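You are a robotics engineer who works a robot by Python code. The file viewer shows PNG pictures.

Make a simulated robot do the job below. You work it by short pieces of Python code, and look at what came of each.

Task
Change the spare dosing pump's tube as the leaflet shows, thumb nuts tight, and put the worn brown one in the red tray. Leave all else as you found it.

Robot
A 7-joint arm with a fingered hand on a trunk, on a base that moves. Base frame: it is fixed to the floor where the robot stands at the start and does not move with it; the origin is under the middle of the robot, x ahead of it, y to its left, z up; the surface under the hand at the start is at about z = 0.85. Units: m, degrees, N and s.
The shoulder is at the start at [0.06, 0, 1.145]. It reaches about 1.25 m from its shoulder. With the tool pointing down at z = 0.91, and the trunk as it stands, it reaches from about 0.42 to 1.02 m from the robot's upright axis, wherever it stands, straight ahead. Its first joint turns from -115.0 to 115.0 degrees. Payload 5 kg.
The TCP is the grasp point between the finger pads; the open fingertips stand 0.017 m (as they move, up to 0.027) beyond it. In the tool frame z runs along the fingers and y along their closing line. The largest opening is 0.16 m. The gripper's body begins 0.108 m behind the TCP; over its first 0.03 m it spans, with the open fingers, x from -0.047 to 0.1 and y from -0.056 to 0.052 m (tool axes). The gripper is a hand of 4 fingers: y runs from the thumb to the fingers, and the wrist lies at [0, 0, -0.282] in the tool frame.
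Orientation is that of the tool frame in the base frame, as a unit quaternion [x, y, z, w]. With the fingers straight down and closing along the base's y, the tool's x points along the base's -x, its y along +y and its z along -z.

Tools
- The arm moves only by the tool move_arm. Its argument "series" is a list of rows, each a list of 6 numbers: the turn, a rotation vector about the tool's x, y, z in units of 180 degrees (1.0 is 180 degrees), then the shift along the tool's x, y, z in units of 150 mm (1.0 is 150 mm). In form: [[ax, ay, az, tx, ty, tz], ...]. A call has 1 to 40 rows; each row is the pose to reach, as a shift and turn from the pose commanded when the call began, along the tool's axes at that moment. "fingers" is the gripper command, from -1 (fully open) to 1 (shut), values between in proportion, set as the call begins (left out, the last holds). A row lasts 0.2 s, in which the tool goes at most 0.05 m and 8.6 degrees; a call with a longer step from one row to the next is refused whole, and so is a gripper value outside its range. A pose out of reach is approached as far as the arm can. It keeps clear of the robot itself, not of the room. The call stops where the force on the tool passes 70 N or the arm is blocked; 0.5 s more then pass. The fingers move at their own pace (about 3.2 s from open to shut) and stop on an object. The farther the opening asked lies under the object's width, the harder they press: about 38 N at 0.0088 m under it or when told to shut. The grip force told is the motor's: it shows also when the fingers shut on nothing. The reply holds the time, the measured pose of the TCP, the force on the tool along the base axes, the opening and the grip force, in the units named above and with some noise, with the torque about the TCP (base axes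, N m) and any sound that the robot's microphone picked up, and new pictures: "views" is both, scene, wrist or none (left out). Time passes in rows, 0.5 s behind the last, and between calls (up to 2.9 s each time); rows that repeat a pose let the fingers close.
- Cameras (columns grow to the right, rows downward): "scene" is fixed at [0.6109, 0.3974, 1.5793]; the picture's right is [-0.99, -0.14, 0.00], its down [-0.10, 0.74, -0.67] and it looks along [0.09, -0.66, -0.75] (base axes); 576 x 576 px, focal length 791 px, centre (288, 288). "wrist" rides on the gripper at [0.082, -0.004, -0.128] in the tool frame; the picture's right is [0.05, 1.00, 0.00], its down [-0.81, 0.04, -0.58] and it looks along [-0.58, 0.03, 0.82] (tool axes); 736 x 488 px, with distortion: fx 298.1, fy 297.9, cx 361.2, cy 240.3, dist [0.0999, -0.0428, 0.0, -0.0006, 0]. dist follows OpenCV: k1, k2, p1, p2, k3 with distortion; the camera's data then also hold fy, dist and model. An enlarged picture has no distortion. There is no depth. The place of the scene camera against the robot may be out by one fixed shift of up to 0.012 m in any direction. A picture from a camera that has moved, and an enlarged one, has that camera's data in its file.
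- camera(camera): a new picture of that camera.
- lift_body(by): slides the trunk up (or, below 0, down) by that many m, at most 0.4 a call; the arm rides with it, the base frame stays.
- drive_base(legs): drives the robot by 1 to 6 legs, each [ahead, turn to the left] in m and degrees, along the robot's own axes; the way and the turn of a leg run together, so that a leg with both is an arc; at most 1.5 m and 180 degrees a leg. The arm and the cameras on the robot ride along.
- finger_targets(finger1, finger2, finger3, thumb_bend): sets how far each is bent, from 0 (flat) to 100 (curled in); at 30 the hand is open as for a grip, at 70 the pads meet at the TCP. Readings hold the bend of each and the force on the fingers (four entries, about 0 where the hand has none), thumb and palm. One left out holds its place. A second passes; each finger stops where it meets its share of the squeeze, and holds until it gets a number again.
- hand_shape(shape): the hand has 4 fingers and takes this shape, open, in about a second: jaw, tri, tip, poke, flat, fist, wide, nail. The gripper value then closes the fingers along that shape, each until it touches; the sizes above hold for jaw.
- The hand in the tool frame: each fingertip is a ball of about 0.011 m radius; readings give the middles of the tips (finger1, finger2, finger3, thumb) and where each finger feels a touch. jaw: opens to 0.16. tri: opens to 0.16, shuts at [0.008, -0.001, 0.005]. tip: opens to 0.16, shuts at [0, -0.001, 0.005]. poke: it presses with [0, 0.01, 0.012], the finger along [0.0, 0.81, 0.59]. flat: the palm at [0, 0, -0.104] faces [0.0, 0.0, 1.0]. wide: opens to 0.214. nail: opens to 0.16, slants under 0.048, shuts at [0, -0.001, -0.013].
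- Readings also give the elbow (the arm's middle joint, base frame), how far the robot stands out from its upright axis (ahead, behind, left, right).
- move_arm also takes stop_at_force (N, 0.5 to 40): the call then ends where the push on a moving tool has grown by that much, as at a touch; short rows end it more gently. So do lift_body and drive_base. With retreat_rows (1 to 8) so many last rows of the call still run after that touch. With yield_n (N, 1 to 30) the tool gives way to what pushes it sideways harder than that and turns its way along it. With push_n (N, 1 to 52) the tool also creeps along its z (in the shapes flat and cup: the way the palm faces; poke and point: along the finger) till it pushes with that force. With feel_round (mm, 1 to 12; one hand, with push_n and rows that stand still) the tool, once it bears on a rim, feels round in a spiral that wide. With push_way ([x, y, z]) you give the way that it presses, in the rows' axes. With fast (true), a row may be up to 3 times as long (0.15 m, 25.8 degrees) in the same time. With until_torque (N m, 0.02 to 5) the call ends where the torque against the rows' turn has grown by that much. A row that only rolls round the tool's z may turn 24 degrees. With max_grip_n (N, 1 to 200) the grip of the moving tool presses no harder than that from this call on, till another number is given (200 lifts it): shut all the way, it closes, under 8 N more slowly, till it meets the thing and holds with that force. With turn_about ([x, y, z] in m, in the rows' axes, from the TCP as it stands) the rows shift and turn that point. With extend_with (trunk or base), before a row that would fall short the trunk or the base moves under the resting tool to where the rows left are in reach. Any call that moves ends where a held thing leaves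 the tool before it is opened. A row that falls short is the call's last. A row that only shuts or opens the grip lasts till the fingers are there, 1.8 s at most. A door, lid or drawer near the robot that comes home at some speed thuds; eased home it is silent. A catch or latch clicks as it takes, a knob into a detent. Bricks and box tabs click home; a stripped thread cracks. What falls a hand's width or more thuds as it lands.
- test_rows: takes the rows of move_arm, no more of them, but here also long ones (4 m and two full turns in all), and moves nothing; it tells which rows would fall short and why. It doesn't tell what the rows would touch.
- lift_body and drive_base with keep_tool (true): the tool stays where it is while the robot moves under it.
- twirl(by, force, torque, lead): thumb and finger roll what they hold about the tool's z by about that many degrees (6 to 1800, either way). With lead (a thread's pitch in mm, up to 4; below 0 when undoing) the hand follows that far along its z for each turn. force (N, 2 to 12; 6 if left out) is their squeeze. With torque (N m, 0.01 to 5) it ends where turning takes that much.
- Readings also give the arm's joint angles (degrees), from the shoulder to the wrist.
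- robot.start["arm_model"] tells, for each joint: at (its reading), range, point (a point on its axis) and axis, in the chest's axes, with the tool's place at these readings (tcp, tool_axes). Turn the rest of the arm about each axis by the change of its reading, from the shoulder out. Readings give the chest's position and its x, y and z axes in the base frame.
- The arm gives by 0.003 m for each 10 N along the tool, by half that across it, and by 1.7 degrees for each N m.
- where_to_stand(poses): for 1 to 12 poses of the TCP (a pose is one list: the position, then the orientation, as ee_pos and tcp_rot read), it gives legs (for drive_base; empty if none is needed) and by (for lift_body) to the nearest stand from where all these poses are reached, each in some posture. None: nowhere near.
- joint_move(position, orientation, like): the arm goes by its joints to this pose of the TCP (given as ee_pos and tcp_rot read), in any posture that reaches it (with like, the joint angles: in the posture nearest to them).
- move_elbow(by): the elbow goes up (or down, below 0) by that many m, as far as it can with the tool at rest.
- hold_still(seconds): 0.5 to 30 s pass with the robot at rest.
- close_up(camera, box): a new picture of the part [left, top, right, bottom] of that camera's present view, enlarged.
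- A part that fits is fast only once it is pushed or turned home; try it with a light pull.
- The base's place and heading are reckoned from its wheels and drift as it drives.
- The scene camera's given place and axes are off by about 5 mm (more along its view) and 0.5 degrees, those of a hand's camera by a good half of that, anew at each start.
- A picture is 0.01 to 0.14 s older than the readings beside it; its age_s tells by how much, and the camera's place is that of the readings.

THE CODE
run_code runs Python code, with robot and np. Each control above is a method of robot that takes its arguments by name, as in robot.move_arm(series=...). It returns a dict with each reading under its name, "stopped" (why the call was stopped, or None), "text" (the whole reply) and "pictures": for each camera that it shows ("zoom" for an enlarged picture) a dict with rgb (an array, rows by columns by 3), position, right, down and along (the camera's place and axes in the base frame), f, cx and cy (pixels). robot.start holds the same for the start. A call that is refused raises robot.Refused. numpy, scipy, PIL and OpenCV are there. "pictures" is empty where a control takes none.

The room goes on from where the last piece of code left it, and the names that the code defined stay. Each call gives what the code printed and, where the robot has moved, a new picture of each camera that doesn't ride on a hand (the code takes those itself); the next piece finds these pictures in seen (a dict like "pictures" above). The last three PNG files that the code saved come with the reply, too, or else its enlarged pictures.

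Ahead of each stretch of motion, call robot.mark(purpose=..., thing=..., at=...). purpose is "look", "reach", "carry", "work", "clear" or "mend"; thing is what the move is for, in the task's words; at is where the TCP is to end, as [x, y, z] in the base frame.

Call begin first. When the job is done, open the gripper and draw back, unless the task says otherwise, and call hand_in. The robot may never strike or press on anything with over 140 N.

Request:
begin()

```text
The code runs in /workdir/runs/start0.
time_s: 0.0
ee_pos: [0.5652, -0.4107, 1.1254]
tcp_rot: [0.0, 1.0, 0.001, 0.0]
contact_force: [0.1, 0.0, -0.1]
moment: [-0.02, 0.0, -0.01]
width: 0.1599
grip_force: 0.0
shape: jaw
bend: [30.0, 30.0, 30.0, 30.0]
finger forces: [0.1, 0.0, 0.1, 0.0, 0.1, 0.0]
fingertips: [[0.0292, 0.0896, 0.0064], [-0.0001, 0.0902, 0.0068], [-0.0304, 0.0893, 0.0069], [0.0001, -0.0924, 0.0031]]
joint angles: [57.1, 23.3, 23.3, 97.0, -10.2, 61.8, -120.7]
elbow: [0.2026, -0.1893, 1.5861]
trunk travel left (down, up): [-0.5, 0.49]
robot x, y, heading: [0.0042, -0.0008, -0.2]
stands out: [0.629, 0.31, 0.35, 0.519]
chest position: [-0.0001, 0.0012, 1.145]
chest axes: [[1.0, 0.0, -0.0001], [0.0, 1.0, 0.0001], [0.0001, -0.0001, 1.0]]
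at 0 s; pictures: scene
```

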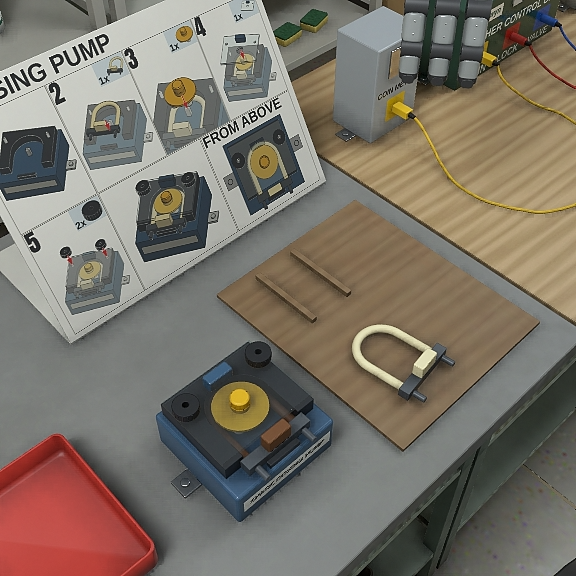

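```python
from PIL import Image
print(robot.start.keys())
print({k:v for k,v in robot.start['pictures']['scene'].items() if k!='rgb'})
print(robot.start['arm_model'])
def sv(p,n): Image.fromarray(np.asarray(p['rgb']).astype(np.uint8)).save(n)
r=robot.close_up(camera='scene',box=[0,0,340,340]); sv(r['pictures']['zoom'],'a.png'); print(r['text'])
r=robot.close_up(camera='scene',box=[145,330,345,530]); sv(r['pictures']['zoom'],'b.png')
r=robot.camera(camera='wrist'); sv(r['pictures']['wrist'],'c.png'); print(r['text'])
print({k:v for k,v in r['pictures']['wrist'].items() if k!='rgb'})
```

```text
dict_keys(['stopped', 'text', 'time_s', 'ee_pos', 'tcp_rot', 'contact_force', 'moment', 'width', 'grip_force', 'shape', 'bend', 'finger forces', 'fingertips', 'joint angles', 'elbow', 'trunk travel left (down, up)', 'robot x, y, heading', 'stands out', 'chest position', 'chest axes', 'pictures', 'arm_model'])
{'position': array([0.6109, 0.3974, 1.5793]), 'right': array([-0.9904, -0.1384,  0.    ]), 'down': array([-0.1033,  0.7389, -0.6658]), 'along': array([ 0.0922, -0.6594, -0.7461]), 'f': 791.3, 'cx': 288.0, 'cy': 288.0, 'age_s': 0.059}
{'at': [57.11, 23.31, 23.28, 96.97, -10.15, 61.8, -120.72], 'range': [[-112.0, 112.0], [-18.0, 155.0], [-147.0, 147.0], [2.0, 147.0], [-164.0, 164.0], [-115.0, 115.0], [-172.0, 172.0]], 'point': [[0.0599, 0.0001, -0.0999], [0.0599, 0.0001, 0.0001], [0.0921, -0.0496, 0.1376], [0.2013, -0.1871, 0.4428], [0.3265, -0.2702, 0.4107], [0.564, -0.4112, 0.2627], [0.5641, -0.4111, 0.1927]], 'axis': [[0.0001, -0.0001, -1.0], [0.8397, 0.5431, 0.0], [0.2149, -0.3322, 0.9184], [0.5743, 0.8036, 0.1563], [0.7581, -0.4498, -0.4722], [0.5108, 0.8597, 0.001], [0.0008, 0.0007, -1.0]], 'slides': [False, False, False, False, False, False, False], 'tcp': [0.5642, -0.411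, -0.019], 'tool_axes': [[-1.0, -0.0001, -0.0008], [-0.0001, 1.0, 0.0007], [0.0008, 0.0007, -1.0]]}
1.69 times; it has an f, cx and cy of its own
taken
{'position': array([ 0.4819, -0.416 ,  1.2539]), 'right': array([-0.0514,  0.9987,  0.0019]), 'down': array([0.8149, 0.0408, 0.5782]), 'along': array([ 0.5774,  0.0314, -0.8158]), 'f': 298.1, 'cx': 361.2, 'cy': 240.3, 'fy': 297.9, 'dist': array([ 0.0999, -0.0428,  0.    , -0.0006,  0.    ]), 'model': 'radial', 'age_s': 0.025}
at 0 s; pictures: a.png, b.png, c.png
```

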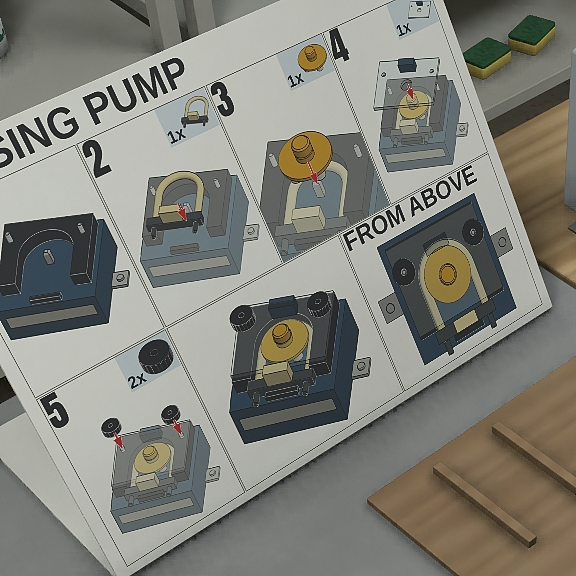

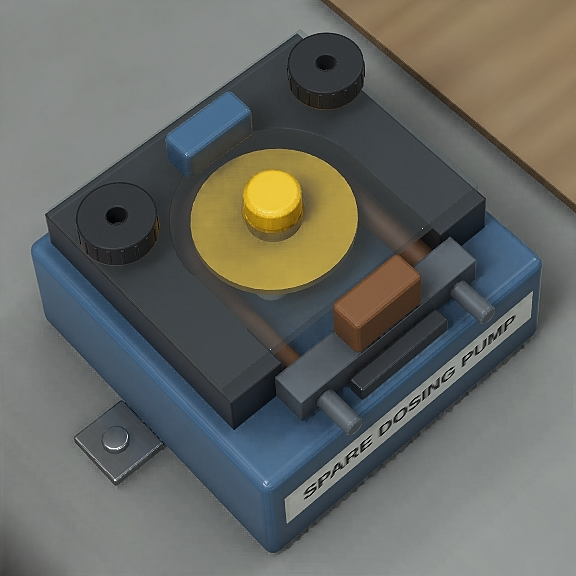

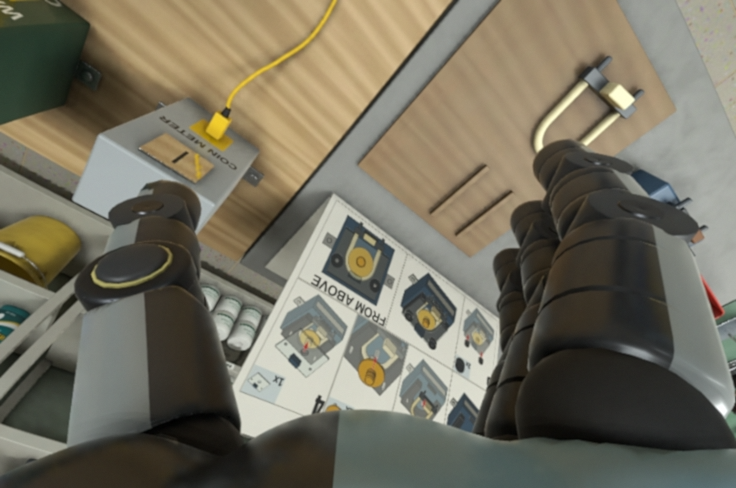

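```python
def zoom(box,n,cam='scene'):
    r=robot.close_up(camera=cam,box=box); p=r['pictures']['zoom']; sv(p,n); return p
z1=zoom([70,50,180,180],'a.png')
z2=zoom([140,10,250,160],'b.png')
z3=zoom([200,0,310,110],'c.png')
```

```text
at 0 s; pictures: a.png, b.png, c.png
```

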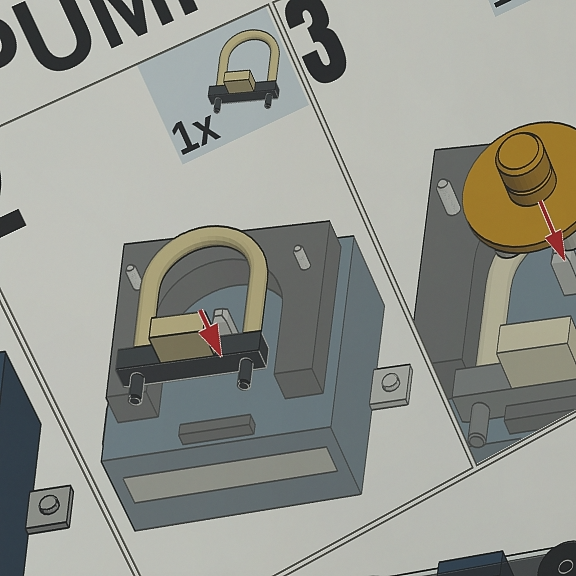

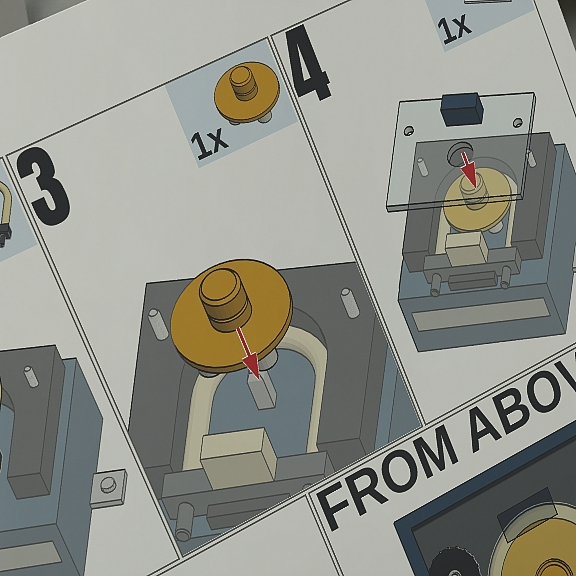

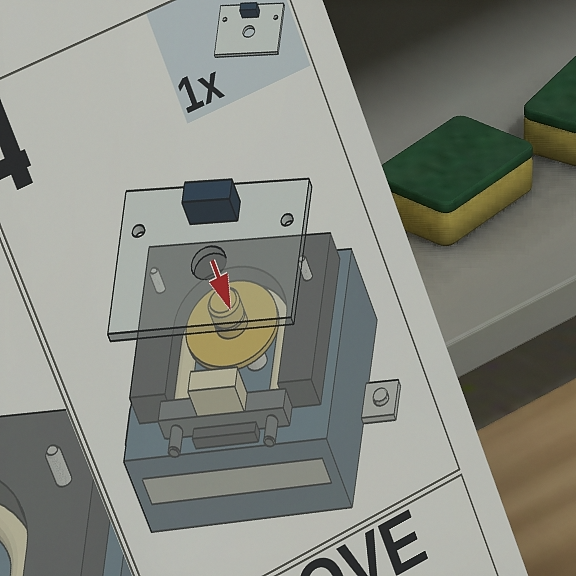

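```python
z1=zoom([0,100,100,210],'a.png')
z2=zoom([120,160,230,270],'b.png')
z3=zoom([210,105,320,220],'c.png')
```

```text
at 0 s; pictures: a.png, b.png, c.png
```

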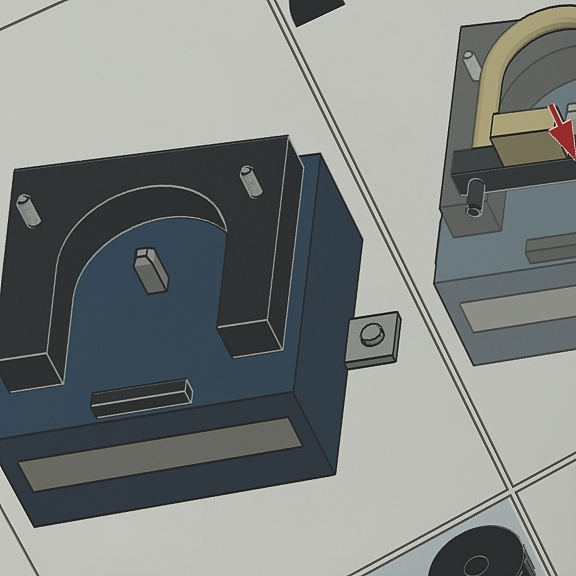

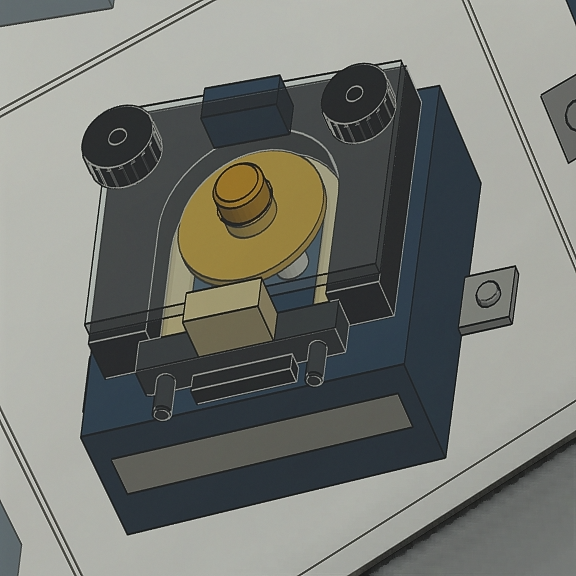

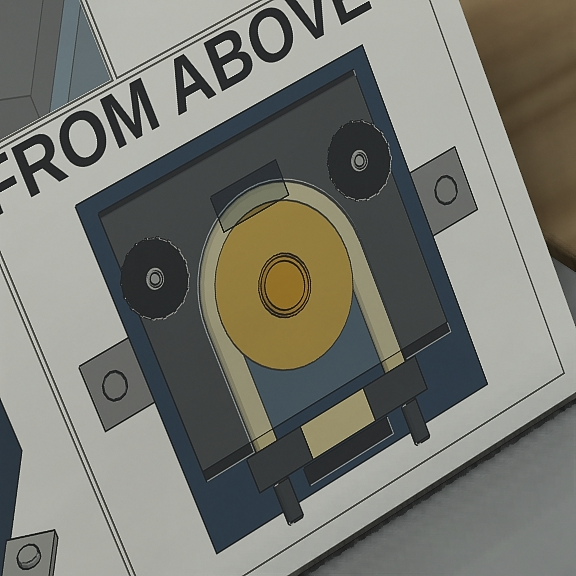

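```python
z1=zoom([30,195,150,325],'a.png')
z2=zoom([340,305,465,430],'b.png')
z3=zoom([205,190,545,460],'c.png')
```

```text
at 0 s; pictures: a.png, b.png, c.png
```

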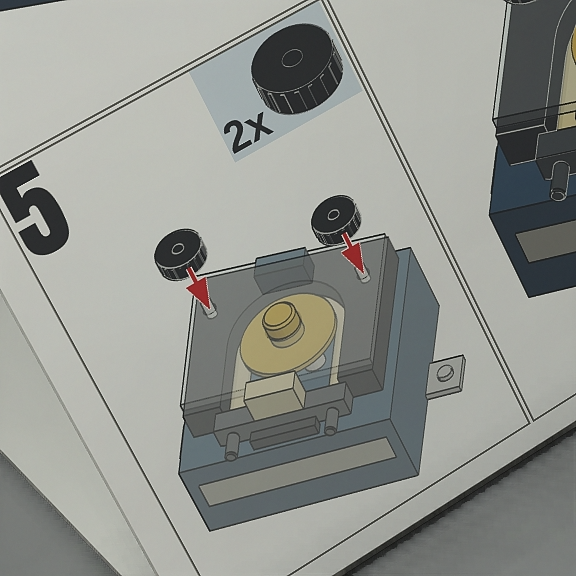

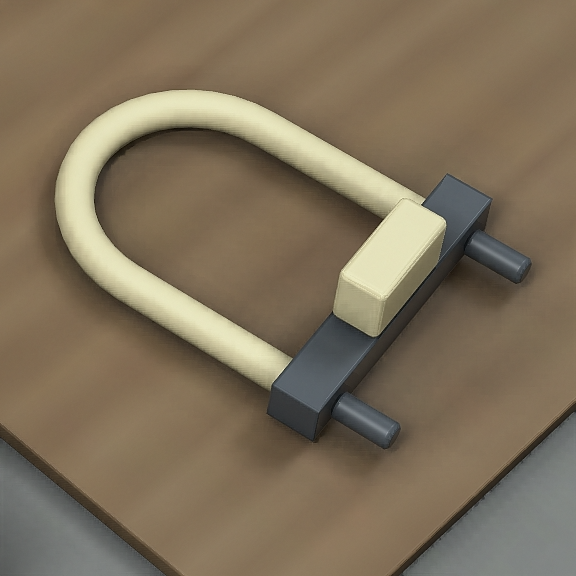

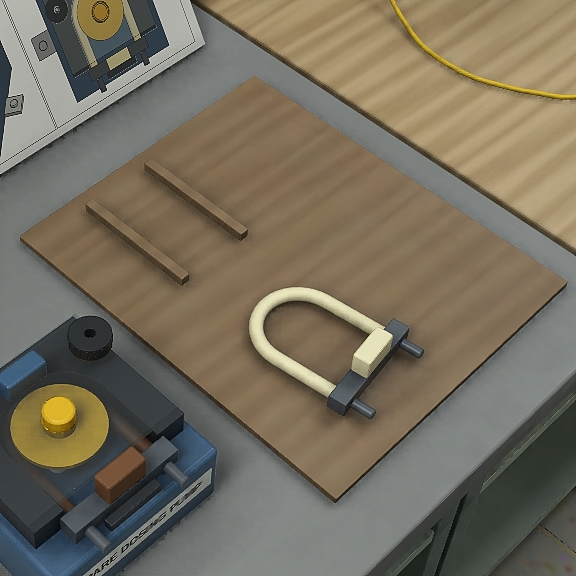

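```python
import cv2
from scipy.spatial.transform import Rotation as Rot
np.set_printoptions(precision=4,suppress=True,linewidth=150)
def ray(p,u,v):
    fx=p['f']; fy=p.get('fy',fx)
    if p.get('dist') is not None and np.any(np.asarray(p['dist'])!=0):
        K=np.array([[fx,0,p['cx']],[0,fy,p['cy']],[0,0,1]])
        x,y=cv2.undistortPoints(np.array([[[u,v]]],float),K,np.asarray(p['dist'],float)).ravel()
    else: x=(u-p['cx'])/fx; y=(v-p['cy'])/fy
    d=np.asarray(p['right'])*x+np.asarray(p['down'])*y+np.asarray(p['along'])
    return np.asarray(p['position'],float),d/np.linalg.norm(d)
def onz(p,u,v,z):
    o,d=ray(p,u,v); return o+d*(z-o[2])/d[2]
def proj(p,X):
    X=np.atleast_2d(X)-np.asarray(p['position'])
    x=X@np.asarray(p['right']);y=X@np.asarray(p['down']);z=X@np.asarray(p['along'])
    x=x/z;y=y/z
    if p.get('dist') is not None:
        k1,k2,p1,p2,k3=p['dist']; r2=x*x+y*y; s=1+k1*r2+k2*r2**2+k3*r2**3
        x,y=x*s+2*p1*x*y+p2*(r2+2*x*x), y*s+p1*(r2+2*y*y)+2*p2*x*y
    return np.stack([p['f']*x+p['cx'],p.get('fy',p['f'])*y+p['cy']],-1).squeeze()
def tri(obs):
    A=np.zeros((3,3));b=np.zeros(3);R=[]
    for p,u,v in obs:
        o,d=ray(p,u,v);M=np.eye(3)-np.outer(d,d);A+=M;b+=M@o;R.append((M,o))
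    X=np.linalg.solve(A,b); return X,[round(float(np.linalg.norm(M@(X-o))),4) for M,o in R]
S0=robot.start['pictures']['scene']
W0=robot.camera(camera='wrist')['pictures']['wrist']
print({k:v for k,v in z3.items() if k!='rgb'})
for nm,(u,v),(a,b) in [('board far',(357,200),(359,163)),('board left',(217,296),(471,255)),('board near',(404,449),(676,111)),('railA end',(294,252),(431,212)),('railA e2',(349,291),(486,165))]:
    print(nm,onz(S0,u,v,0.853),tri([(S0,u,v),(W0,a,b)]))
for nm,u,v,z in [('nutR',258,352,.93),('nutL',185,405,.93),('knob',240,397,.93),('brown',276,431,.92),('cream',426,360,.88),('tray corner',57,435,.88),('tray c2',157,555,.88),('tab',185,484,.853)]:
    print(nm,onz(S0,u,v,z))
zp=zoom([150,335,250,435],'a.png')
zq=zoom([220,335,320,435],'b.png')
zr=zoom([215,395,335,515],'c.png')
```

```text
{'position': array([0.6109, 0.3974, 1.5793]), 'right': array([-0.9904, -0.1384,  0.    ]), 'down': array([-0.1033,  0.7389, -0.6658]), 'along': array([ 0.0922, -0.6594, -0.7461]), 'f': 1340.5, 'cx': 140.6, 'cy': 225.3, 'age_s': 0.059}
board far [ 0.6296 -0.4171  0.853 ] (array([ 0.6306, -0.4101,  0.86  ]), [0.0013, 0.0013])
board left [ 0.7846 -0.2196  0.853 ] (array([ 0.7835, -0.216 ,  0.8572]), [0.0, 0.0])
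board near [ 0.5499 -0.0387  0.853 ] (array([ 0.5521, -0.0353,  0.8591]), [0.0017, 0.0017])
railA end [ 0.7016 -0.3068  0.853 ] (array([ 0.7012, -0.2987,  0.8619]), [0.0007, 0.0007])
railA e2 [ 0.6259 -0.25    0.853 ] (array([ 0.6259, -0.2404,  0.8638]), [0.0002, 0.0002])
nutR [ 0.7094 -0.0851  0.93  ]
nutL [ 0.7692 -0.0117  0.93  ]
knob [ 0.7179 -0.0282  0.93  ]
brown [ 0.6783 -0.0012  0.92  ]
cream [ 0.5329 -0.1369  0.88  ]
tray corner [0.9021 0.0101 0.88  ]
tray c2 [0.7703 0.1185 0.88  ]
tab [0.7668 0.032  0.853 ]
at 0 s; pictures: a.png, b.png, c.png
```

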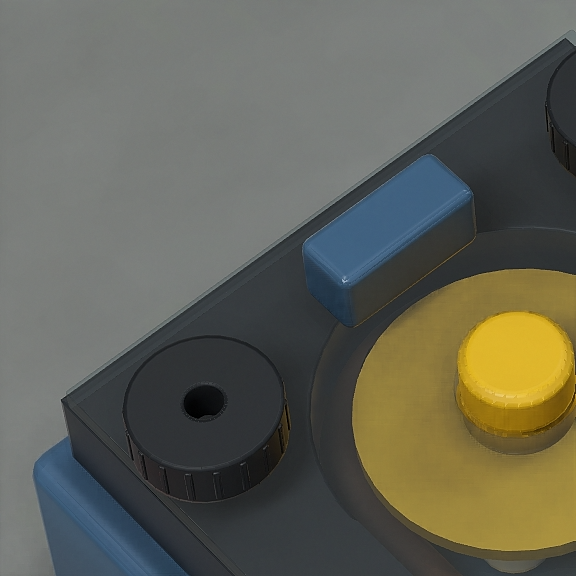

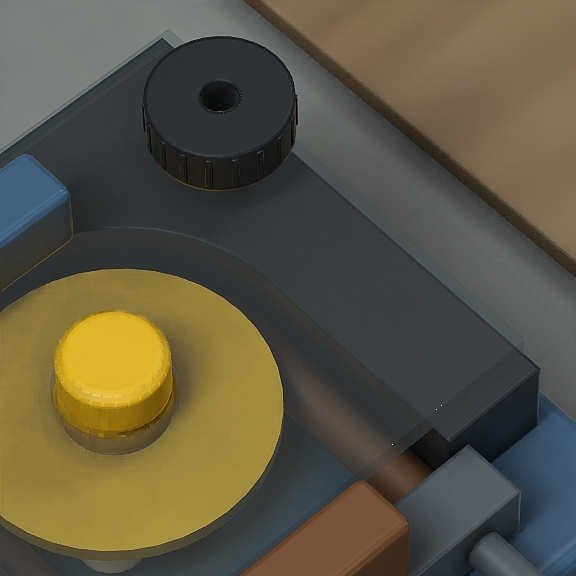

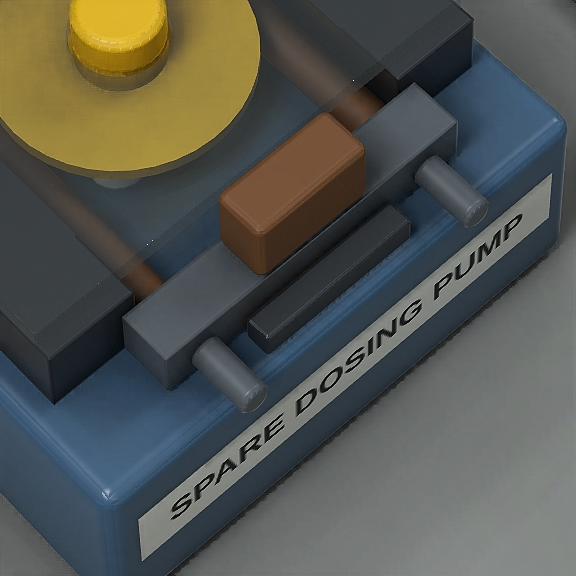

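```python
from scipy.optimize import least_squares
ZP=zoom([145,330,345,530],'a.png')
ZT=zoom([340,305,465,430],'b.png')
ZB=zoom([205,190,545,460],'c.png')
# pump frame: u right, v back, origin rotor axis
def PF(o,th):
    bk=np.array([np.cos(th),np.sin(th),0]); rt=np.array([np.sin(th),-np.cos(th),0])
    return lambda u,v,z: np.array([o[0],o[1],0])+u*rt+v*bk+np.array([0,0,z])
names=['ox','oy','th','hw','vb','vf','zb','zt','nu','nv','zn','zk','cw','cv0','cv1','zc','bw','bv0','bv1']
x0=[.718,-.028,-.68,.06,.05,-.055,.895,.915,.047,.028,.93,.93,.04,-.055,-.067,.91,.065,.055,-.08]
zt0=0.854
def res(x):
    d=dict(zip(names,x)); F=PF((d['ox'],d['oy']),d['th']); r=[]
    def a(p,X,uv): r.extend(proj(p,X)-np.array(uv))
    a(zp,F(-d['hw'],d['vb'],d['zt']),(62,400)); a(zp,F(-d['hw'],d['vb'],d['zb']),(73,458))
    a(zq,F(d['hw'],d['vb'],d['zt']),(165,39)); a(zq,F(d['hw'],d['vf'],d['zt']),(539,370))
    a(zr,F(-d['hw'],d['vf'],d['zt']),(49,358)); a(zr,F(-d['hw'],d['vf'],d['zb']),(56,403))
    a(zr,F(d['hw'],d['vf'],d['zt']),(473,19)); a(zr,F(d['hw'],d['vf'],d['zb']),(471,66))
    a(zp,F(-d['nu'],d['nv'],d['zn']),(205,401)); a(zq,F(d['nu'],d['nv'],d['zn']),(220,96))
    a(zq,F(0,0,d['zk']),(113,357))
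    a(zr,F(-d['cw'],d['cv0'],d['zc']),(123,315)); a(zr,F(-d['cw'],d['cv1'],d['zc']),(165,358));a(zr,F(d['cw'],d['cv0'],d['zc']),(415,82)); a(zr,F(d['cw'],d['cv1'],d['zc']),(458,121))
    a(zr,F(-d['cw'],d['cv1'],d['zb']),(169,392))
    r.extend(0.3*(proj(ZP,F(-d['bw'],d['bv1'],zt0))-[275,556])); r.extend(0.3*(proj(ZP,F(-d['bw'],d['bv1'],d['zb']))-[268,493]))
    r.extend(0.3*(proj(ZP,F(d['bw'],d['bv1'],d['zb']))-[545,260])); r.extend(0.3*(proj(ZP,F(-d['bw'],d['bv0'],d['zb']))-[30,248]))
    return np.array(r)
s=least_squares(res,x0,x_scale=0.01); D=dict(zip(names,s.x)); print({k:round(v,4) for k,v in D.items()},np.degrees(D['th'])); print(s.fun.round(1))
F=PF((D['ox'],D['oy']),D['th'])
print('nutR',F(D['nu'],D['nv'],D['zn']),'nutL',F(-D['nu'],D['nv'],D['zn']))
for uv in [(448,174),(493,198),(271,386),(319,411)]: print(onz(ZT,*uv,0.872))
for uv in [(255,76),(20,238),(337,499),(567,285)]: print('board',onz(ZB,*uv,0.858))
for uv in [(148,162),(245,231),(89,203),(186,276)]: print('rail',onz(ZB,*uv,0.864))
```

```text
{'ox': np.float64(0.7181), 'oy': np.float64(-0.0277), 'th': np.float64(-0.6799), 'hw': np.float64(0.0575), 'vb': np.float64(0.0534), 'vf': np.float64(-0.0452), 'zb': np.float64(0.9004), 'zt': np.float64(0.918), 'nu': np.float64(0.0466), 'nv': np.float64(0.0248), 'zn': np.float64(0.9382), 'zk': np.float64(0.9308), 'cw': np.float64(0.0395), 'cv0': np.float64(-0.0463), 'cv1': np.float64(-0.0589), 'zc': np.float64(0.9145), 'bw': np.float64(0.0639), 'bv0': np.float64(0.0569), 'bv1': np.float64(-0.0697)} -38.954579589505975
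[ 1.1  0.3  2.1 -1.7 -1.5 -0.2  0.4 -1.4 -0.3  1.5 -2.   0.7  0.5  0.1  0.5 -0.   0.1  0.2 -0.2 -0.2 -0.   0.   0.3  0.7  0.8  0.  -0.8 -0.2 -1.
 -0.6 -0.6  1.3 -0.2  0.  -0.  -0.3  0.6 -0.1  0.3 -0.3]
nutR [ 0.7081 -0.0794  0.9382] nutL [ 0.7666 -0.007   0.9382]
[ 0.5201 -0.169   0.872 ]
[ 0.5091 -0.1631  0.872 ]
[ 0.5601 -0.1003  0.872 ]
[ 0.5488 -0.0949  0.872 ]
board [ 0.6315 -0.4115  0.858 ]
board [ 0.7838 -0.2161  0.858 ]
board [ 0.5504 -0.035   0.858 ]
board [ 0.3994 -0.2261  0.858 ]
rail [ 0.7026 -0.2983  0.864 ]
rail [ 0.6249 -0.2397  0.864 ]
rail [ 0.7394 -0.2511  0.864 ]
rail [ 0.6617 -0.1926  0.864 ]
at 0 s; pictures: a.png, b.png, c.png
```

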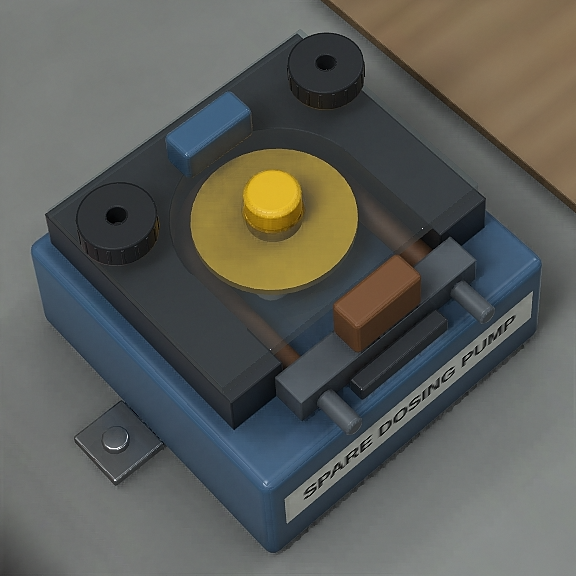

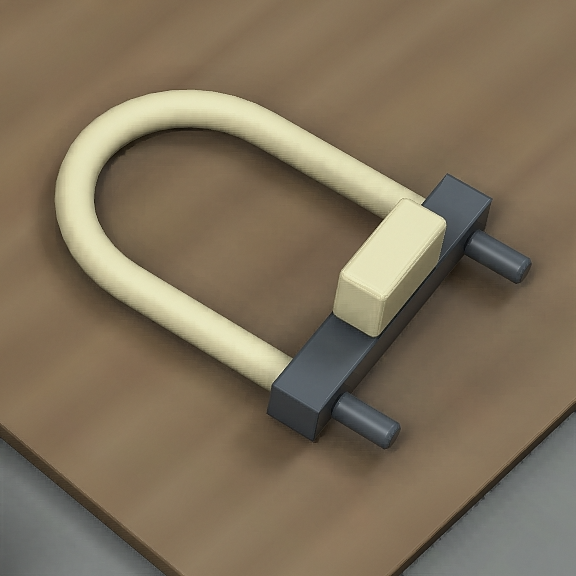

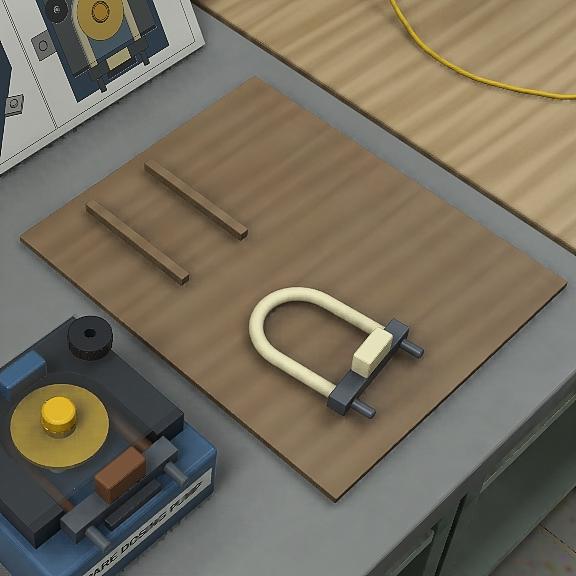

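```python
from scipy.spatial.transform import Slerp
def RY(psi):
    a=np.radians(psi); return np.array([[-np.cos(a),-np.sin(a),0],[-np.sin(a),np.cos(a),0],[0,0,-1]]).T
ST={'p':np.array(robot.start['ee_pos'],float),'R':Rot.from_quat(robot.start['tcp_rot']).as_matrix(),'r':robot.start}
def sync(r=None):
    r=r or ST['r']; ST['p']=np.array(r['ee_pos'],float); ST['R']=Rot.from_quat(r['tcp_rot']).as_matrix()
def row(p,R):
    return list(Rot.from_matrix(ST['R'].T@R).as_rotvec()/np.pi)+list(ST['R'].T@(np.asarray(p)-ST['p'])/0.15)
def path(wps,R1=None,step=0.04,blend=0.03,rot_span=(0,1),ease=True,dstep=7.5):
    P=[ST['p']]+[np.asarray(w,float) for w in wps]; R1=ST['R'] if R1 is None else R1
    pts=[P[0]]
    for i in range(1,len(P)-1):
        a,b,c=P[i-1],P[i],P[i+1]; la=np.linalg.norm(b-a); lc=np.linalg.norm(c-b)
        ra=min(blend,la*(1 if i==1 else .5)*.9); rc=min(blend,lc*(1 if i==len(P)-2 else .5)*.9)
        A=b+(a-b)/la*ra; C=b+(c-b)/lc*rc
        for t in np.linspace(0,1,12): pts.append((1-t)**2*A+2*t*(1-t)*b+t*t*C)
    pts.append(P[-1]); pts=np.array(pts); s=np.r_[0,np.cumsum(np.linalg.norm(np.diff(pts,axis=0),axis=1))]; L=s[-1]
    ang=np.degrees(Rot.from_matrix(ST['R'].T@R1).magnitude())
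    sl=Slerp([0,1],Rot.from_matrix([ST['R'],R1]))
    for n in range(1,41):
        t=np.arange(0,n+1)/n
        if ease and n>2: t=0.4*t+0.6*(1-np.cos(np.pi*t))/2
        tr=np.clip((t-rot_span[0])/(rot_span[1]-rot_span[0]),0,1)
        if np.diff(t).max()*L<=step and np.diff(tr).max()*ang<=dstep: break
    out=[]
    for ti,ri in zip(t[1:],tr[1:]):
        out.append((np.array([np.interp(ti*L,s,pts[:,k]) for k in range(3)]) if L>1e-9 else P[-1],sl(ri).as_matrix()))
    return out
def yaw(R): return np.degrees(np.arctan2(-R[0,1],R[1,1]))
def show(r):
    R=Rot.from_quat(r['tcp_rot']).as_matrix()
    print('t',r['time_s'],'pos',r['ee_pos'],'yaw %.2f'%yaw(R),'zax',R[:,2].round(4),'F',r['contact_force'],'M',r['moment'],'w',r['width'],'g',r['grip_force'],'stop',r['stopped'])
    print('   tips',r['fingertips'],'ff',r['finger forces'],'j',r['joint angles'])
    known=('time_s','ee_pos','tcp_rot','contact_force','moment','width','grip_force','shape','bend','finger forces','fingertips','joint angles','elbow','trunk travel','robot x, y','stands out','chest')
    for l in r['text'].split('\n'):
        if l and not l.startswith(known): print('   >>',l)
def G(w): return float(np.clip(1-w/0.08,-1,1))
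def run(poses,hold=0,**kw):
    rows=[row(p,R) for p,R in poses]; rows+= [rows[-1]]*hold
    r=robot.move_arm(series=rows,**kw); ST['r']=r
    if r['stopped'] or 'push_n' in kw or 'yield_n' in kw: sync(r)
    else: ST['p'],ST['R']=np.array(poses[-1][0]),poses[-1][1]
    show(r); return r
def mv(wps,R1=None,step=0.04,blend=0.03,rot_span=(0,1),ease=True,hold=0,**kw):
    return run(path(wps,R1,step,blend,rot_span,ease),hold,**kw)
PSI=51.0
q=list(Rot.from_matrix(RY(PSI)).as_quat())
print(robot.where_to_stand(poses=[[.708,-.079,.93]+q,[.767,-.007,.93]+q,[.88,.13,.89]+q,[.68,-.25,.87]+q,[.53,-.13,.87]+q,[.53,-.28,.87]+q])['text'])
print(robot.test_rows(series=[row(p,RY(PSI)) for p in [[.708,-.079,1.02],[.708,-.079,.93],[.62,-.15,.87],[.767,-.007,.93],[.71,-.27,.88],[.56,-.28,.88],[.88,.13,.9]]])['text'])
```

```text
legs: [[0.075, 0.0]]
by: 0.0
every row is in reach
fingertips at the last pose, as now bent (base frame): [[0.79, 0.163, 0.893], [0.809, 0.186, 0.893], [0.828, 0.209, 0.893], [0.951, 0.071, 0.896]]
at 0 s; pictures: scene
```

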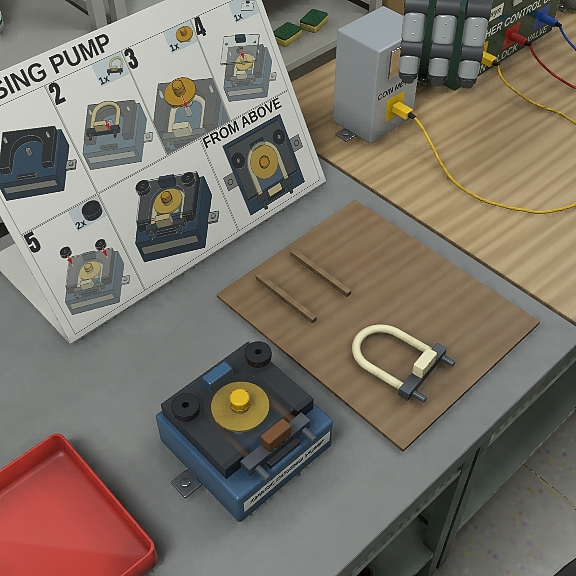

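```python
robot.mark(purpose='reach',thing='right thumb nut',at=[0.708,-0.079,0.935])
r=robot.hand_shape(shape='tip'); show(r)
r=mv([[0.69,-0.125,1.06],[0.708,-0.079,1.0]],RY(PSI),step=0.045,blend=0.06,rot_span=(0,.9),fingers=G(0.055),views='both')
W1=r['pictures']['wrist']; S1=r['pictures']['scene']; sv(W1,'a.png'); print(r['text'])
```

```text
t 0.9 pos [0.5652, -0.4107, 1.1254] yaw -0.00 zax [ 0.     0.002 -1.   ] F [0.1, -0.6, 0.5] M [0.01, 0.02, 0.01] w 0.1599 g 0.1 stop None
   tips [[0.0304, 0.1217, -0.0128], [-0.0001, 0.0902, 0.0068], [-0.0303, 0.1218, -0.013], [-0.0002, -0.0928, 0.0039]] ff [0.0, 0.0, 0.1, 0.1, 0.0, 0.0] j [57.1, 23.3, 23.3, 97.0, -10.1, 61.8, -120.7]
t 3.9 pos [0.708, -0.0783, 1.0013] yaw 51.18 zax [-0.0009 -0.0027 -1.    ] F [0.5, -0.7, 0.3] M [0.0, -0.02, 0.0] w 0.0556 g 0.1 stop None
   tips [[0.0306, 0.1221, -0.0125], [-0.0002, 0.0379, 0.0061], [-0.0303, 0.123, -0.0134], [0.0005, -0.0412, 0.0029]] ff [0.0, 0.0, 0.1, 0.0, 0.0, 0.0] j [32.3, 33.5, 34.1, 102.8, -23.7, 51.1, -128.6]
   >> joints allow a turn about the tool's z of: [360.0, -70.0]
time_s: 3.9
ee_pos: [0.708, -0.0783, 1.0013]
tcp_rot: [-0.432, 0.902, -0.001, -0.001]
contact_force: [0.5, -0.7, 0.3]
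moment: [0.0, -0.02, 0.0]
width: 0.0556
grip_force: 0.1
shape: tip
bend: [2.0, 56.0, 2.0, 56.0]
finger forces: [0.0, 0.0, 0.1, 0.0, 0.0, 0.0]
fingertips: [[0.0306, 0.1221, -0.0125], [-0.0002, 0.0379, 0.0061], [-0.0303, 0.123, -0.0134], [0.0005, -0.0412, 0.0029]]
joint angles: [32.3, 33.5, 34.1, 102.8, -23.7, 51.1, -128.6]
elbow: [0.3319, -0.1418, 1.544]
joints allow a turn about the tool's z of: [360.0, -70.0]
trunk travel left (down, up): [-0.5, 0.49]
robot x, y, heading: [0.0042, -0.0008, -0.2]
stands out: [0.787, 0.31, 0.35, 0.35]
chest position: [-0.0003, 0.0012, 1.145]
chest axes: [[1.0, 0.0, 0.0001], [0.0, 1.0, 0.0001], [-0.0001, -0.0001, 1.0]]
at 4 s; pictures: scene, a.png
```

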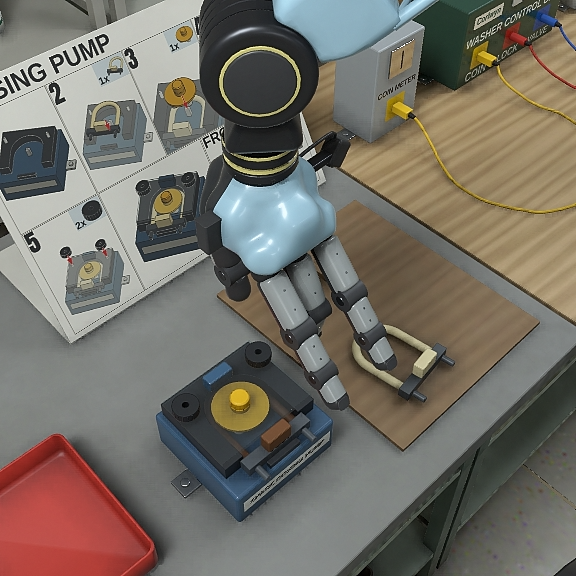

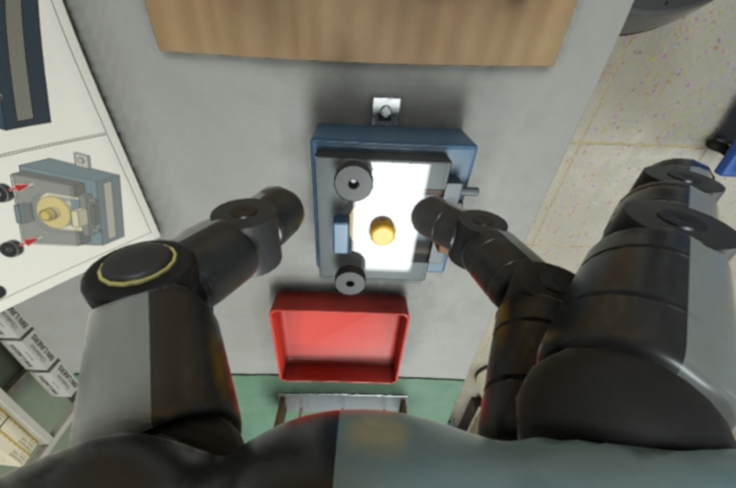

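```python
WZ1=zoom([300,110,490,300],'a.png','wrist')
WZ2=zoom([308,140,408,240],'b.png','wrist')
WZ3=zoom([308,205,408,305],'c.png','wrist')
for p in (WZ1,WZ2,WZ3): print(p['rgb'].shape,{k:v for k,v in p.items() if k!='rgb'})
```

```text
(486, 736, 3) {'position': array([ 0.6598, -0.1438,  1.1285]), 'right': array([-0.8097,  0.5868,  0.0004]), 'down': array([0.4806, 0.6628, 0.5743]), 'along': array([ 0.3368,  0.4651, -0.8187]), 'f': 773.4, 'cx': 282.5, 'cy': 332.1, 'age_s': 0.048}
(486, 736, 3) {'position': array([ 0.6598, -0.1438,  1.1285]), 'right': array([-0.8097,  0.5868,  0.0004]), 'down': array([0.4806, 0.6628, 0.5743]), 'along': array([ 0.3368,  0.4651, -0.8187]), 'f': 1465.0, 'cx': 383.6, 'cy': 487.9, 'age_s': 0.048}
(486, 736, 3) {'position': array([ 0.6598, -0.1438,  1.1285]), 'right': array([-0.8097,  0.5868,  0.0004]), 'down': array([0.4806, 0.6628, 0.5743]), 'along': array([ 0.3368,  0.4651, -0.8187]), 'f': 1454.2, 'cx': 383.3, 'cy': 172.1, 'age_s': 0.048}
at 4 s; pictures: a.png, b.png, c.png
```

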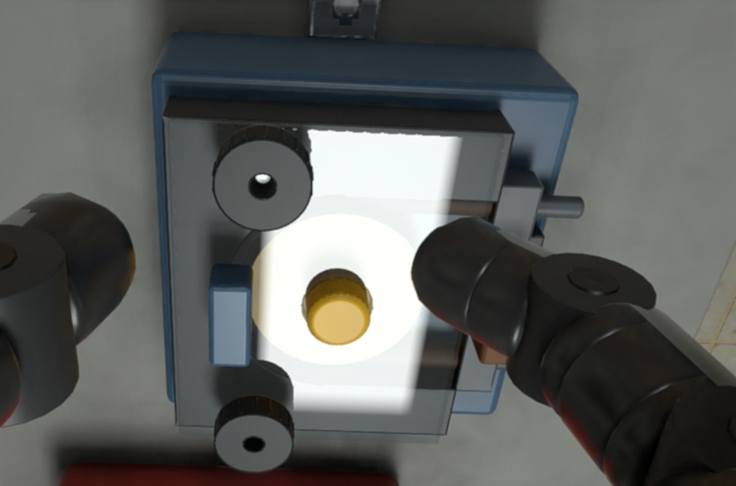

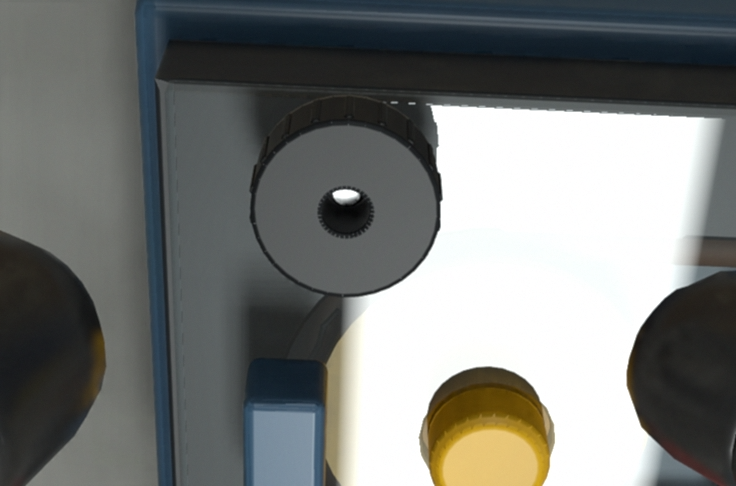

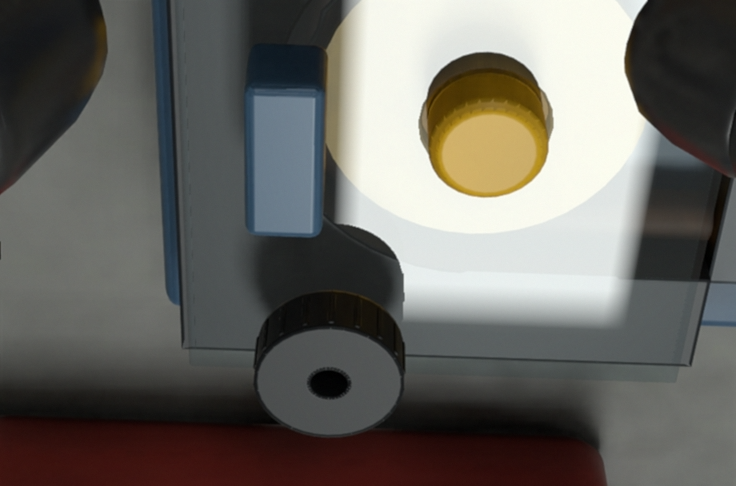

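```python
for nm,o in [('nutR',[(WZ2,346,210),(zq,220,97)]),('nutL',[(WZ3,329,382),(zp,205,401)]),('knob',[(WZ3,489,152),(zq,113,356)]),('handle',[(WZ3,284,163),(zp,389,218)]),
   ('housing BR top',[(WZ2,159,78),(zq,165,39)]),('housing FR top',[(WZ1,514,131),(zq,539,370)]),('housing BL top',[(WZ3,183,347),(zp,62,400)]),('housing FL top',[(WZ3,692,365),(zr,49,358)]),
   ('housing FR bot',[(WZ1,500,111),(zr,471,66)]),('bar FR',[(WZ1,543,184),(zr,458,121)]),('cover BL',[(WZ3,190,365),(zp,66,389)]),('cover BR',[(WZ2,176,95),(zq,169,29)]),
   ('board near',[(W1,554,66),(ZB,337,499)]),('board left',[(W1,160,51),(ZB,20,238)])]:
    X,e=tri(o); print(nm,X,e, 'wrist-only at same z',onz(*o[0],X[2]),'scene',onz(*o[1],X[2]))
for uv in [(270,312),(409,314),(398,382),(280,381)]: print('tray',onz(W1,*uv,0.885))
print('tray tri',tri([(W1,271,312),(S0,57,435)]),tri([(W1,408,314),(S0,157,555)]))
# finger ball centres
r=ST['r']; Rm=Rot.from_quat(r['tcp_rot']).as_matrix()
for i in (1,3):
    X=np.array(r['ee_pos'])+Rm@np.array(r['fingertips'][i]); print(i,X,proj(WZ1,X),proj(S1,X))
```

```text
nutR [ 0.7106 -0.0781  0.9409] [0.003, 0.003] wrist-only at same z [ 0.7137 -0.0782  0.9409] scene [ 0.7076 -0.0772  0.9409]
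nutL [ 0.7684 -0.0065  0.9409] [0.0024, 0.0024] wrist-only at same z [ 0.7711 -0.0064  0.9409] scene [ 0.7661 -0.0054  0.9409]
knob [ 0.7206 -0.0266  0.9341] [0.0029, 0.0029] wrist-only at same z [ 0.7236 -0.0265  0.9341] scene [ 0.7176 -0.0258  0.9341]
handle [ 0.7459 -0.0475  0.9405] [0.0027, 0.0027] wrist-only at same z [ 0.7488 -0.0476  0.9405] scene [ 0.7432 -0.0463  0.9405]
housing BR top [ 0.7254 -0.1036  0.9225] [0.0029, 0.0029] wrist-only at same z [ 0.7285 -0.1039  0.9225] scene [ 0.7225 -0.1025  0.9225]
housing FR top [ 0.65   -0.0427  0.9191] [0.0032, 0.0032] wrist-only at same z [ 0.6532 -0.0424  0.9191] scene [ 0.6468 -0.0429  0.9191]
housing BL top [ 0.7971 -0.0156  0.9214] [0.0021, 0.0021] wrist-only at same z [ 0.7996 -0.0156  0.9214] scene [ 0.795  -0.0144  0.9214]
housing FL top [0.7213 0.0459 0.9204] [0.0025, 0.0025] wrist-only at same z [0.7239 0.0461 0.9204] scene [0.7187 0.0464 0.9204]
housing FR bot [ 0.6501 -0.0426  0.9021] [0.0032, 0.0032] wrist-only at same z [ 0.6533 -0.0423  0.9021] scene [ 0.6468 -0.0428  0.9021]
bar FR [ 0.6503 -0.0208  0.9149] [0.0031, 0.0031] wrist-only at same z [ 0.6534 -0.0205  0.9149] scene [ 0.6472 -0.021   0.9149]
cover BL [ 0.7955 -0.0146  0.9266] [0.0021, 0.0021] wrist-only at same z [ 0.798  -0.0146  0.9266] scene [ 0.7935 -0.0135  0.9266]
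cover BR [ 0.7237 -0.1015  0.9281] [0.0025, 0.0025] wrist-only at same z [ 0.7263 -0.1017  0.9281] scene [ 0.7212 -0.1006  0.9281]
board near [ 0.5533 -0.0349  0.856 ] [0.0032, 0.0032] wrist-only at same z [ 0.5565 -0.0344  0.856 ] scene [ 0.5502 -0.0363  0.856 ]
board left [ 0.785  -0.213   0.8642] [0.0029, 0.0029] wrist-only at same z [ 0.788  -0.2143  0.8642] scene [ 0.7823 -0.2108  0.8642]
tray [0.9078 0.0151 0.885 ]
tray [0.7769 0.1153 0.885 ]
tray [0.8643 0.2296 0.885 ]
tray [0.9995 0.1263 0.885 ]
tray tri (array([0.9005, 0.0135, 0.8886]), [0.0021, 0.0021]) (array([0.7746, 0.1178, 0.8814]), [0.0046, 0.0046])
1 [ 0.6786 -0.0544  0.9952] [465.6241 291.2684] [283.1768 339.4227]
3 [ 0.7398 -0.1045  0.9984] [ 69.5389 279.9923] [228.6891 290.6014]
at 4 s; pictures: none, as the robot has not moved
```

```python
def tipsW(r):
    Rm=Rot.from_quat(r['tcp_rot']).as_matrix(); return [np.array(r['ee_pos'])+Rm@np.array(t) for t in r['fingertips']]
def ball(img,p,X,rad,col=(0,255,0)):
    o=np.asarray(p['position']); d=X-o; L=np.linalg.norm(d); d/=L
    a=np.cross(d,[0.3,0.2,1]); a/=np.linalg.norm(a); b=np.cross(d,a)
    pts=[X+rad*(np.cos(t)*a+np.sin(t)*b) for t in np.linspace(0,2*np.pi,60)]
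    poly(img,p,pts,col)
def poly(img,p,pts,col=(0,255,0),closed=True):
    uv=np.atleast_2d(proj(p,np.array(pts))); cv2.polylines(img,[np.round(uv*16).astype(np.int32)],closed,col,1,cv2.LINE_AA,4)
def circ(img,p,X,rad,col=(0,255,0)):
    poly(img,p,[np.asarray(X)+rad*np.array([np.cos(t),np.sin(t),0]) for t in np.linspace(0,2*np.pi,60)],col)
def bright(p,g=0.6): return np.ascontiguousarray((255*(np.asarray(p['rgb'])/255.)**g).astype(np.uint8))
R1=ST['r']
FZ=zoom([250,170,470,270],'a.png','wrist'); im=bright(FZ)
for X in tipsW(R1): ball(im,FZ,X,0.011)
Image.fromarray(im).save('a.png')
SZ=zoom([200,240,420,430],'b.png'); im=bright(SZ)
for X in tipsW(R1): ball(im,SZ,X,0.011)
Image.fromarray(im).save('b.png')
```

```text
at 4 s; pictures: a.png, b.png
```

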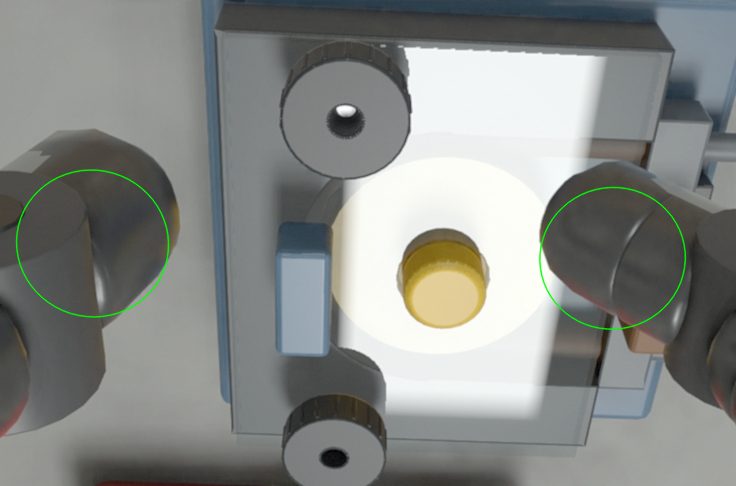

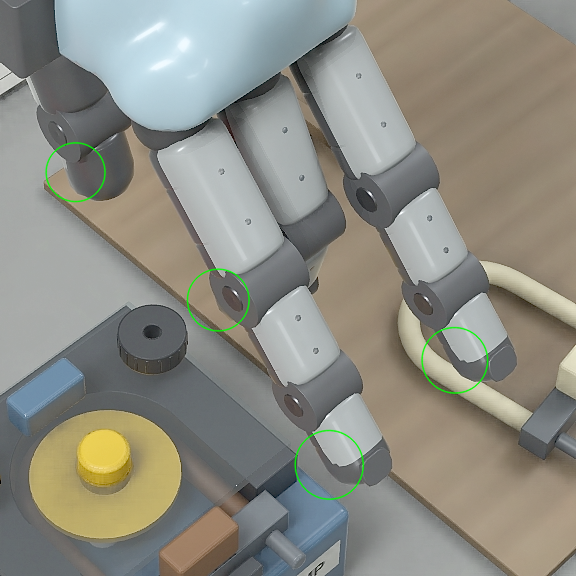

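```python
CAL={'w':np.zeros(6),'s':np.zeros(6)}
def cor(p,cal=None):
    cal=cal or CAL
    c=cal['s'] if np.allclose(p['position'],S0['position'],atol=1e-3) else cal['w']
    M=np.array([p['right'],p['down'],p['along']],float).T
    U,_,Vt=np.linalg.svd(M); M=U@Vt
    q={k:v for k,v in p.items()}; q['position']=np.asarray(p['position'])+M@c[:3]
    M2=M@Rot.from_rotvec(c[3:]).as_matrix(); q['right'],q['down'],q['along']=M2.T
    return q
T1=tipsW(R1)
KN=[(FZ,T1[1],(612,233),.0006),(FZ,T1[3],(91,217),.0006),(SZ,T1[3],(103,166),.001),(SZ,T1[2],(357,453),.0015),(SZ,T1[0],(483,350),.0015)]
OB={'nutR':[(WZ2,346,210),(zq,220,97)],'nutL':[(WZ3,329,382),(zp,205,401)],'knob':[(WZ3,489,152),(zq,113,356)],'handle':[(WZ3,284,163),(zp,389,218)],
 'hBR':[(WZ2,159,78),(zq,165,39)],'hFR':[(WZ1,514,131),(zq,539,370)],'hBL':[(WZ3,183,347),(zp,62,400)],'hFL':[(WZ3,692,365),(zr,49,358)],
 'hFRb':[(WZ1,500,111),(zr,471,66)],'barFR':[(WZ1,543,184),(zr,458,121)],'cBL':[(WZ3,190,365),(zp,66,389)],'cBR':[(WZ2,176,95),(zq,169,29)],
 'bn':[(W1,554,66),(ZB,337,499),(W0,676,111)],'bl':[(W1,160,51),(ZB,20,238),(W0,471,255)],'bf':[(ZB,255,76),(W0,359,163)]}
LEV=[['nutR','nutL'],['hBR','hFR','hBL','hFL'],['bn','bl','bf']]
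def bundle(verbose=True):
    ks=list(OB); X0=np.array([tri([(cor(p),u,v) for p,u,v in OB[k]])[0] for k in ks])
    def f(x):
        cal={'w':x[:6],'s':x[6:12]}; X=dict(zip(ks,x[12:].reshape(-1,3))); r=[]
        r+=list(x[:3]/.003)+list(x[3:6]/np.radians(.3))+list(x[6:9]/.008)+list(x[9:12]/np.radians(.5))
        cache={}
        def C(p):
            if id(p) not in cache: cache[id(p)]=cor(p,cal)
            return cache[id(p)]
        for p,Y,uv,sg in KN:
            q=C(p); r+=list((proj(q,Y)-uv)*np.linalg.norm(Y-q['position'])/q['f']/sg)
        for k in ks:
            for p,u,v in OB[k]:
                q=C(p); d=np.linalg.norm(X[k]-q['position']); sg=np.hypot(1.2*d/q['f'],0.0004)
                r+=list((proj(q,X[k])-(u,v))*d/q['f']/sg)
        for L in LEV:
            z=np.array([X[k][2] for k in L]); r+=list((z-z.mean())/.0004)
        for k,ax,val,sg in FIX: r.append((X[k][ax]-val)/sg)
        return np.array(r)
    s=least_squares(f,np.r_[CAL['w'],CAL['s'],X0.ravel()],x_scale=0.003)
    CAL['w'],CAL['s']=s.x[:6],s.x[6:12]; PT=dict(zip(ks,s.x[12:].reshape(-1,3)))
    if verbose:
        print('cost',s.cost,len(s.fun),'w',CAL['w'][:3],np.degrees(CAL['w'][3:]),'s',CAL['s'][:3],np.degrees(CAL['s'][3:]))
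        for k in ks: print(k,PT[k])
    return PT
FIX=[]
PT=bundle()
for a,b in [('nutR','nutL'),('hBR','hBL'),('hFR','hFL')]:
    d=PT[b]-PT[a]; print(a,b,np.linalg.norm(d),np.degrees(np.arctan2(d[1],d[0])))
for a,b in [('hFR','hBR'),('hFL','hBL')]:
    d=PT[b]-PT[a]; print(a,b,np.linalg.norm(d),90+np.degrees(np.arctan2(d[1],d[0])))
```

```text
cost 6.46380618235163 95 w [-0.0002  0.0032  0.001 ] [-0.2381  0.0688  0.1075] s [-0.0093  0.004  -0.0049] [ 0.105  -0.014  -0.1221]
nutR [ 0.7168 -0.0737  0.9391]
nutL [ 0.7753 -0.0008  0.9393]
knob [ 0.7267 -0.0214  0.9327]
handle [ 0.7526 -0.0425  0.9386]
hBR [ 0.732  -0.0997  0.9196]
hFR [ 0.6554 -0.0381  0.9193]
hBL [ 0.8044 -0.0101  0.9196]
hFL [0.7272 0.0517 0.9197]
hFRb [ 0.6555 -0.038   0.9019]
barFR [ 0.6557 -0.016   0.9147]
cBL [ 0.8028 -0.0091  0.9248]
cBR [ 0.7302 -0.0976  0.9254]
bn [ 0.5589 -0.0307  0.8568]
bl [ 0.7936 -0.2128  0.8567]
bf [ 0.6402 -0.4097  0.8567]
nutR nutL 0.09343124153433273 51.24494122454417
hBR hBL 0.11522259651450684 51.07111584627892
hFR hFL 0.11496263480648737 51.34498452646474
hFR hBR 0.09833248956003929 51.147878053779266
hFL hBL 0.0988824603863988 51.29916529760359
at 4 s; pictures: none, as the robot has not moved
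```

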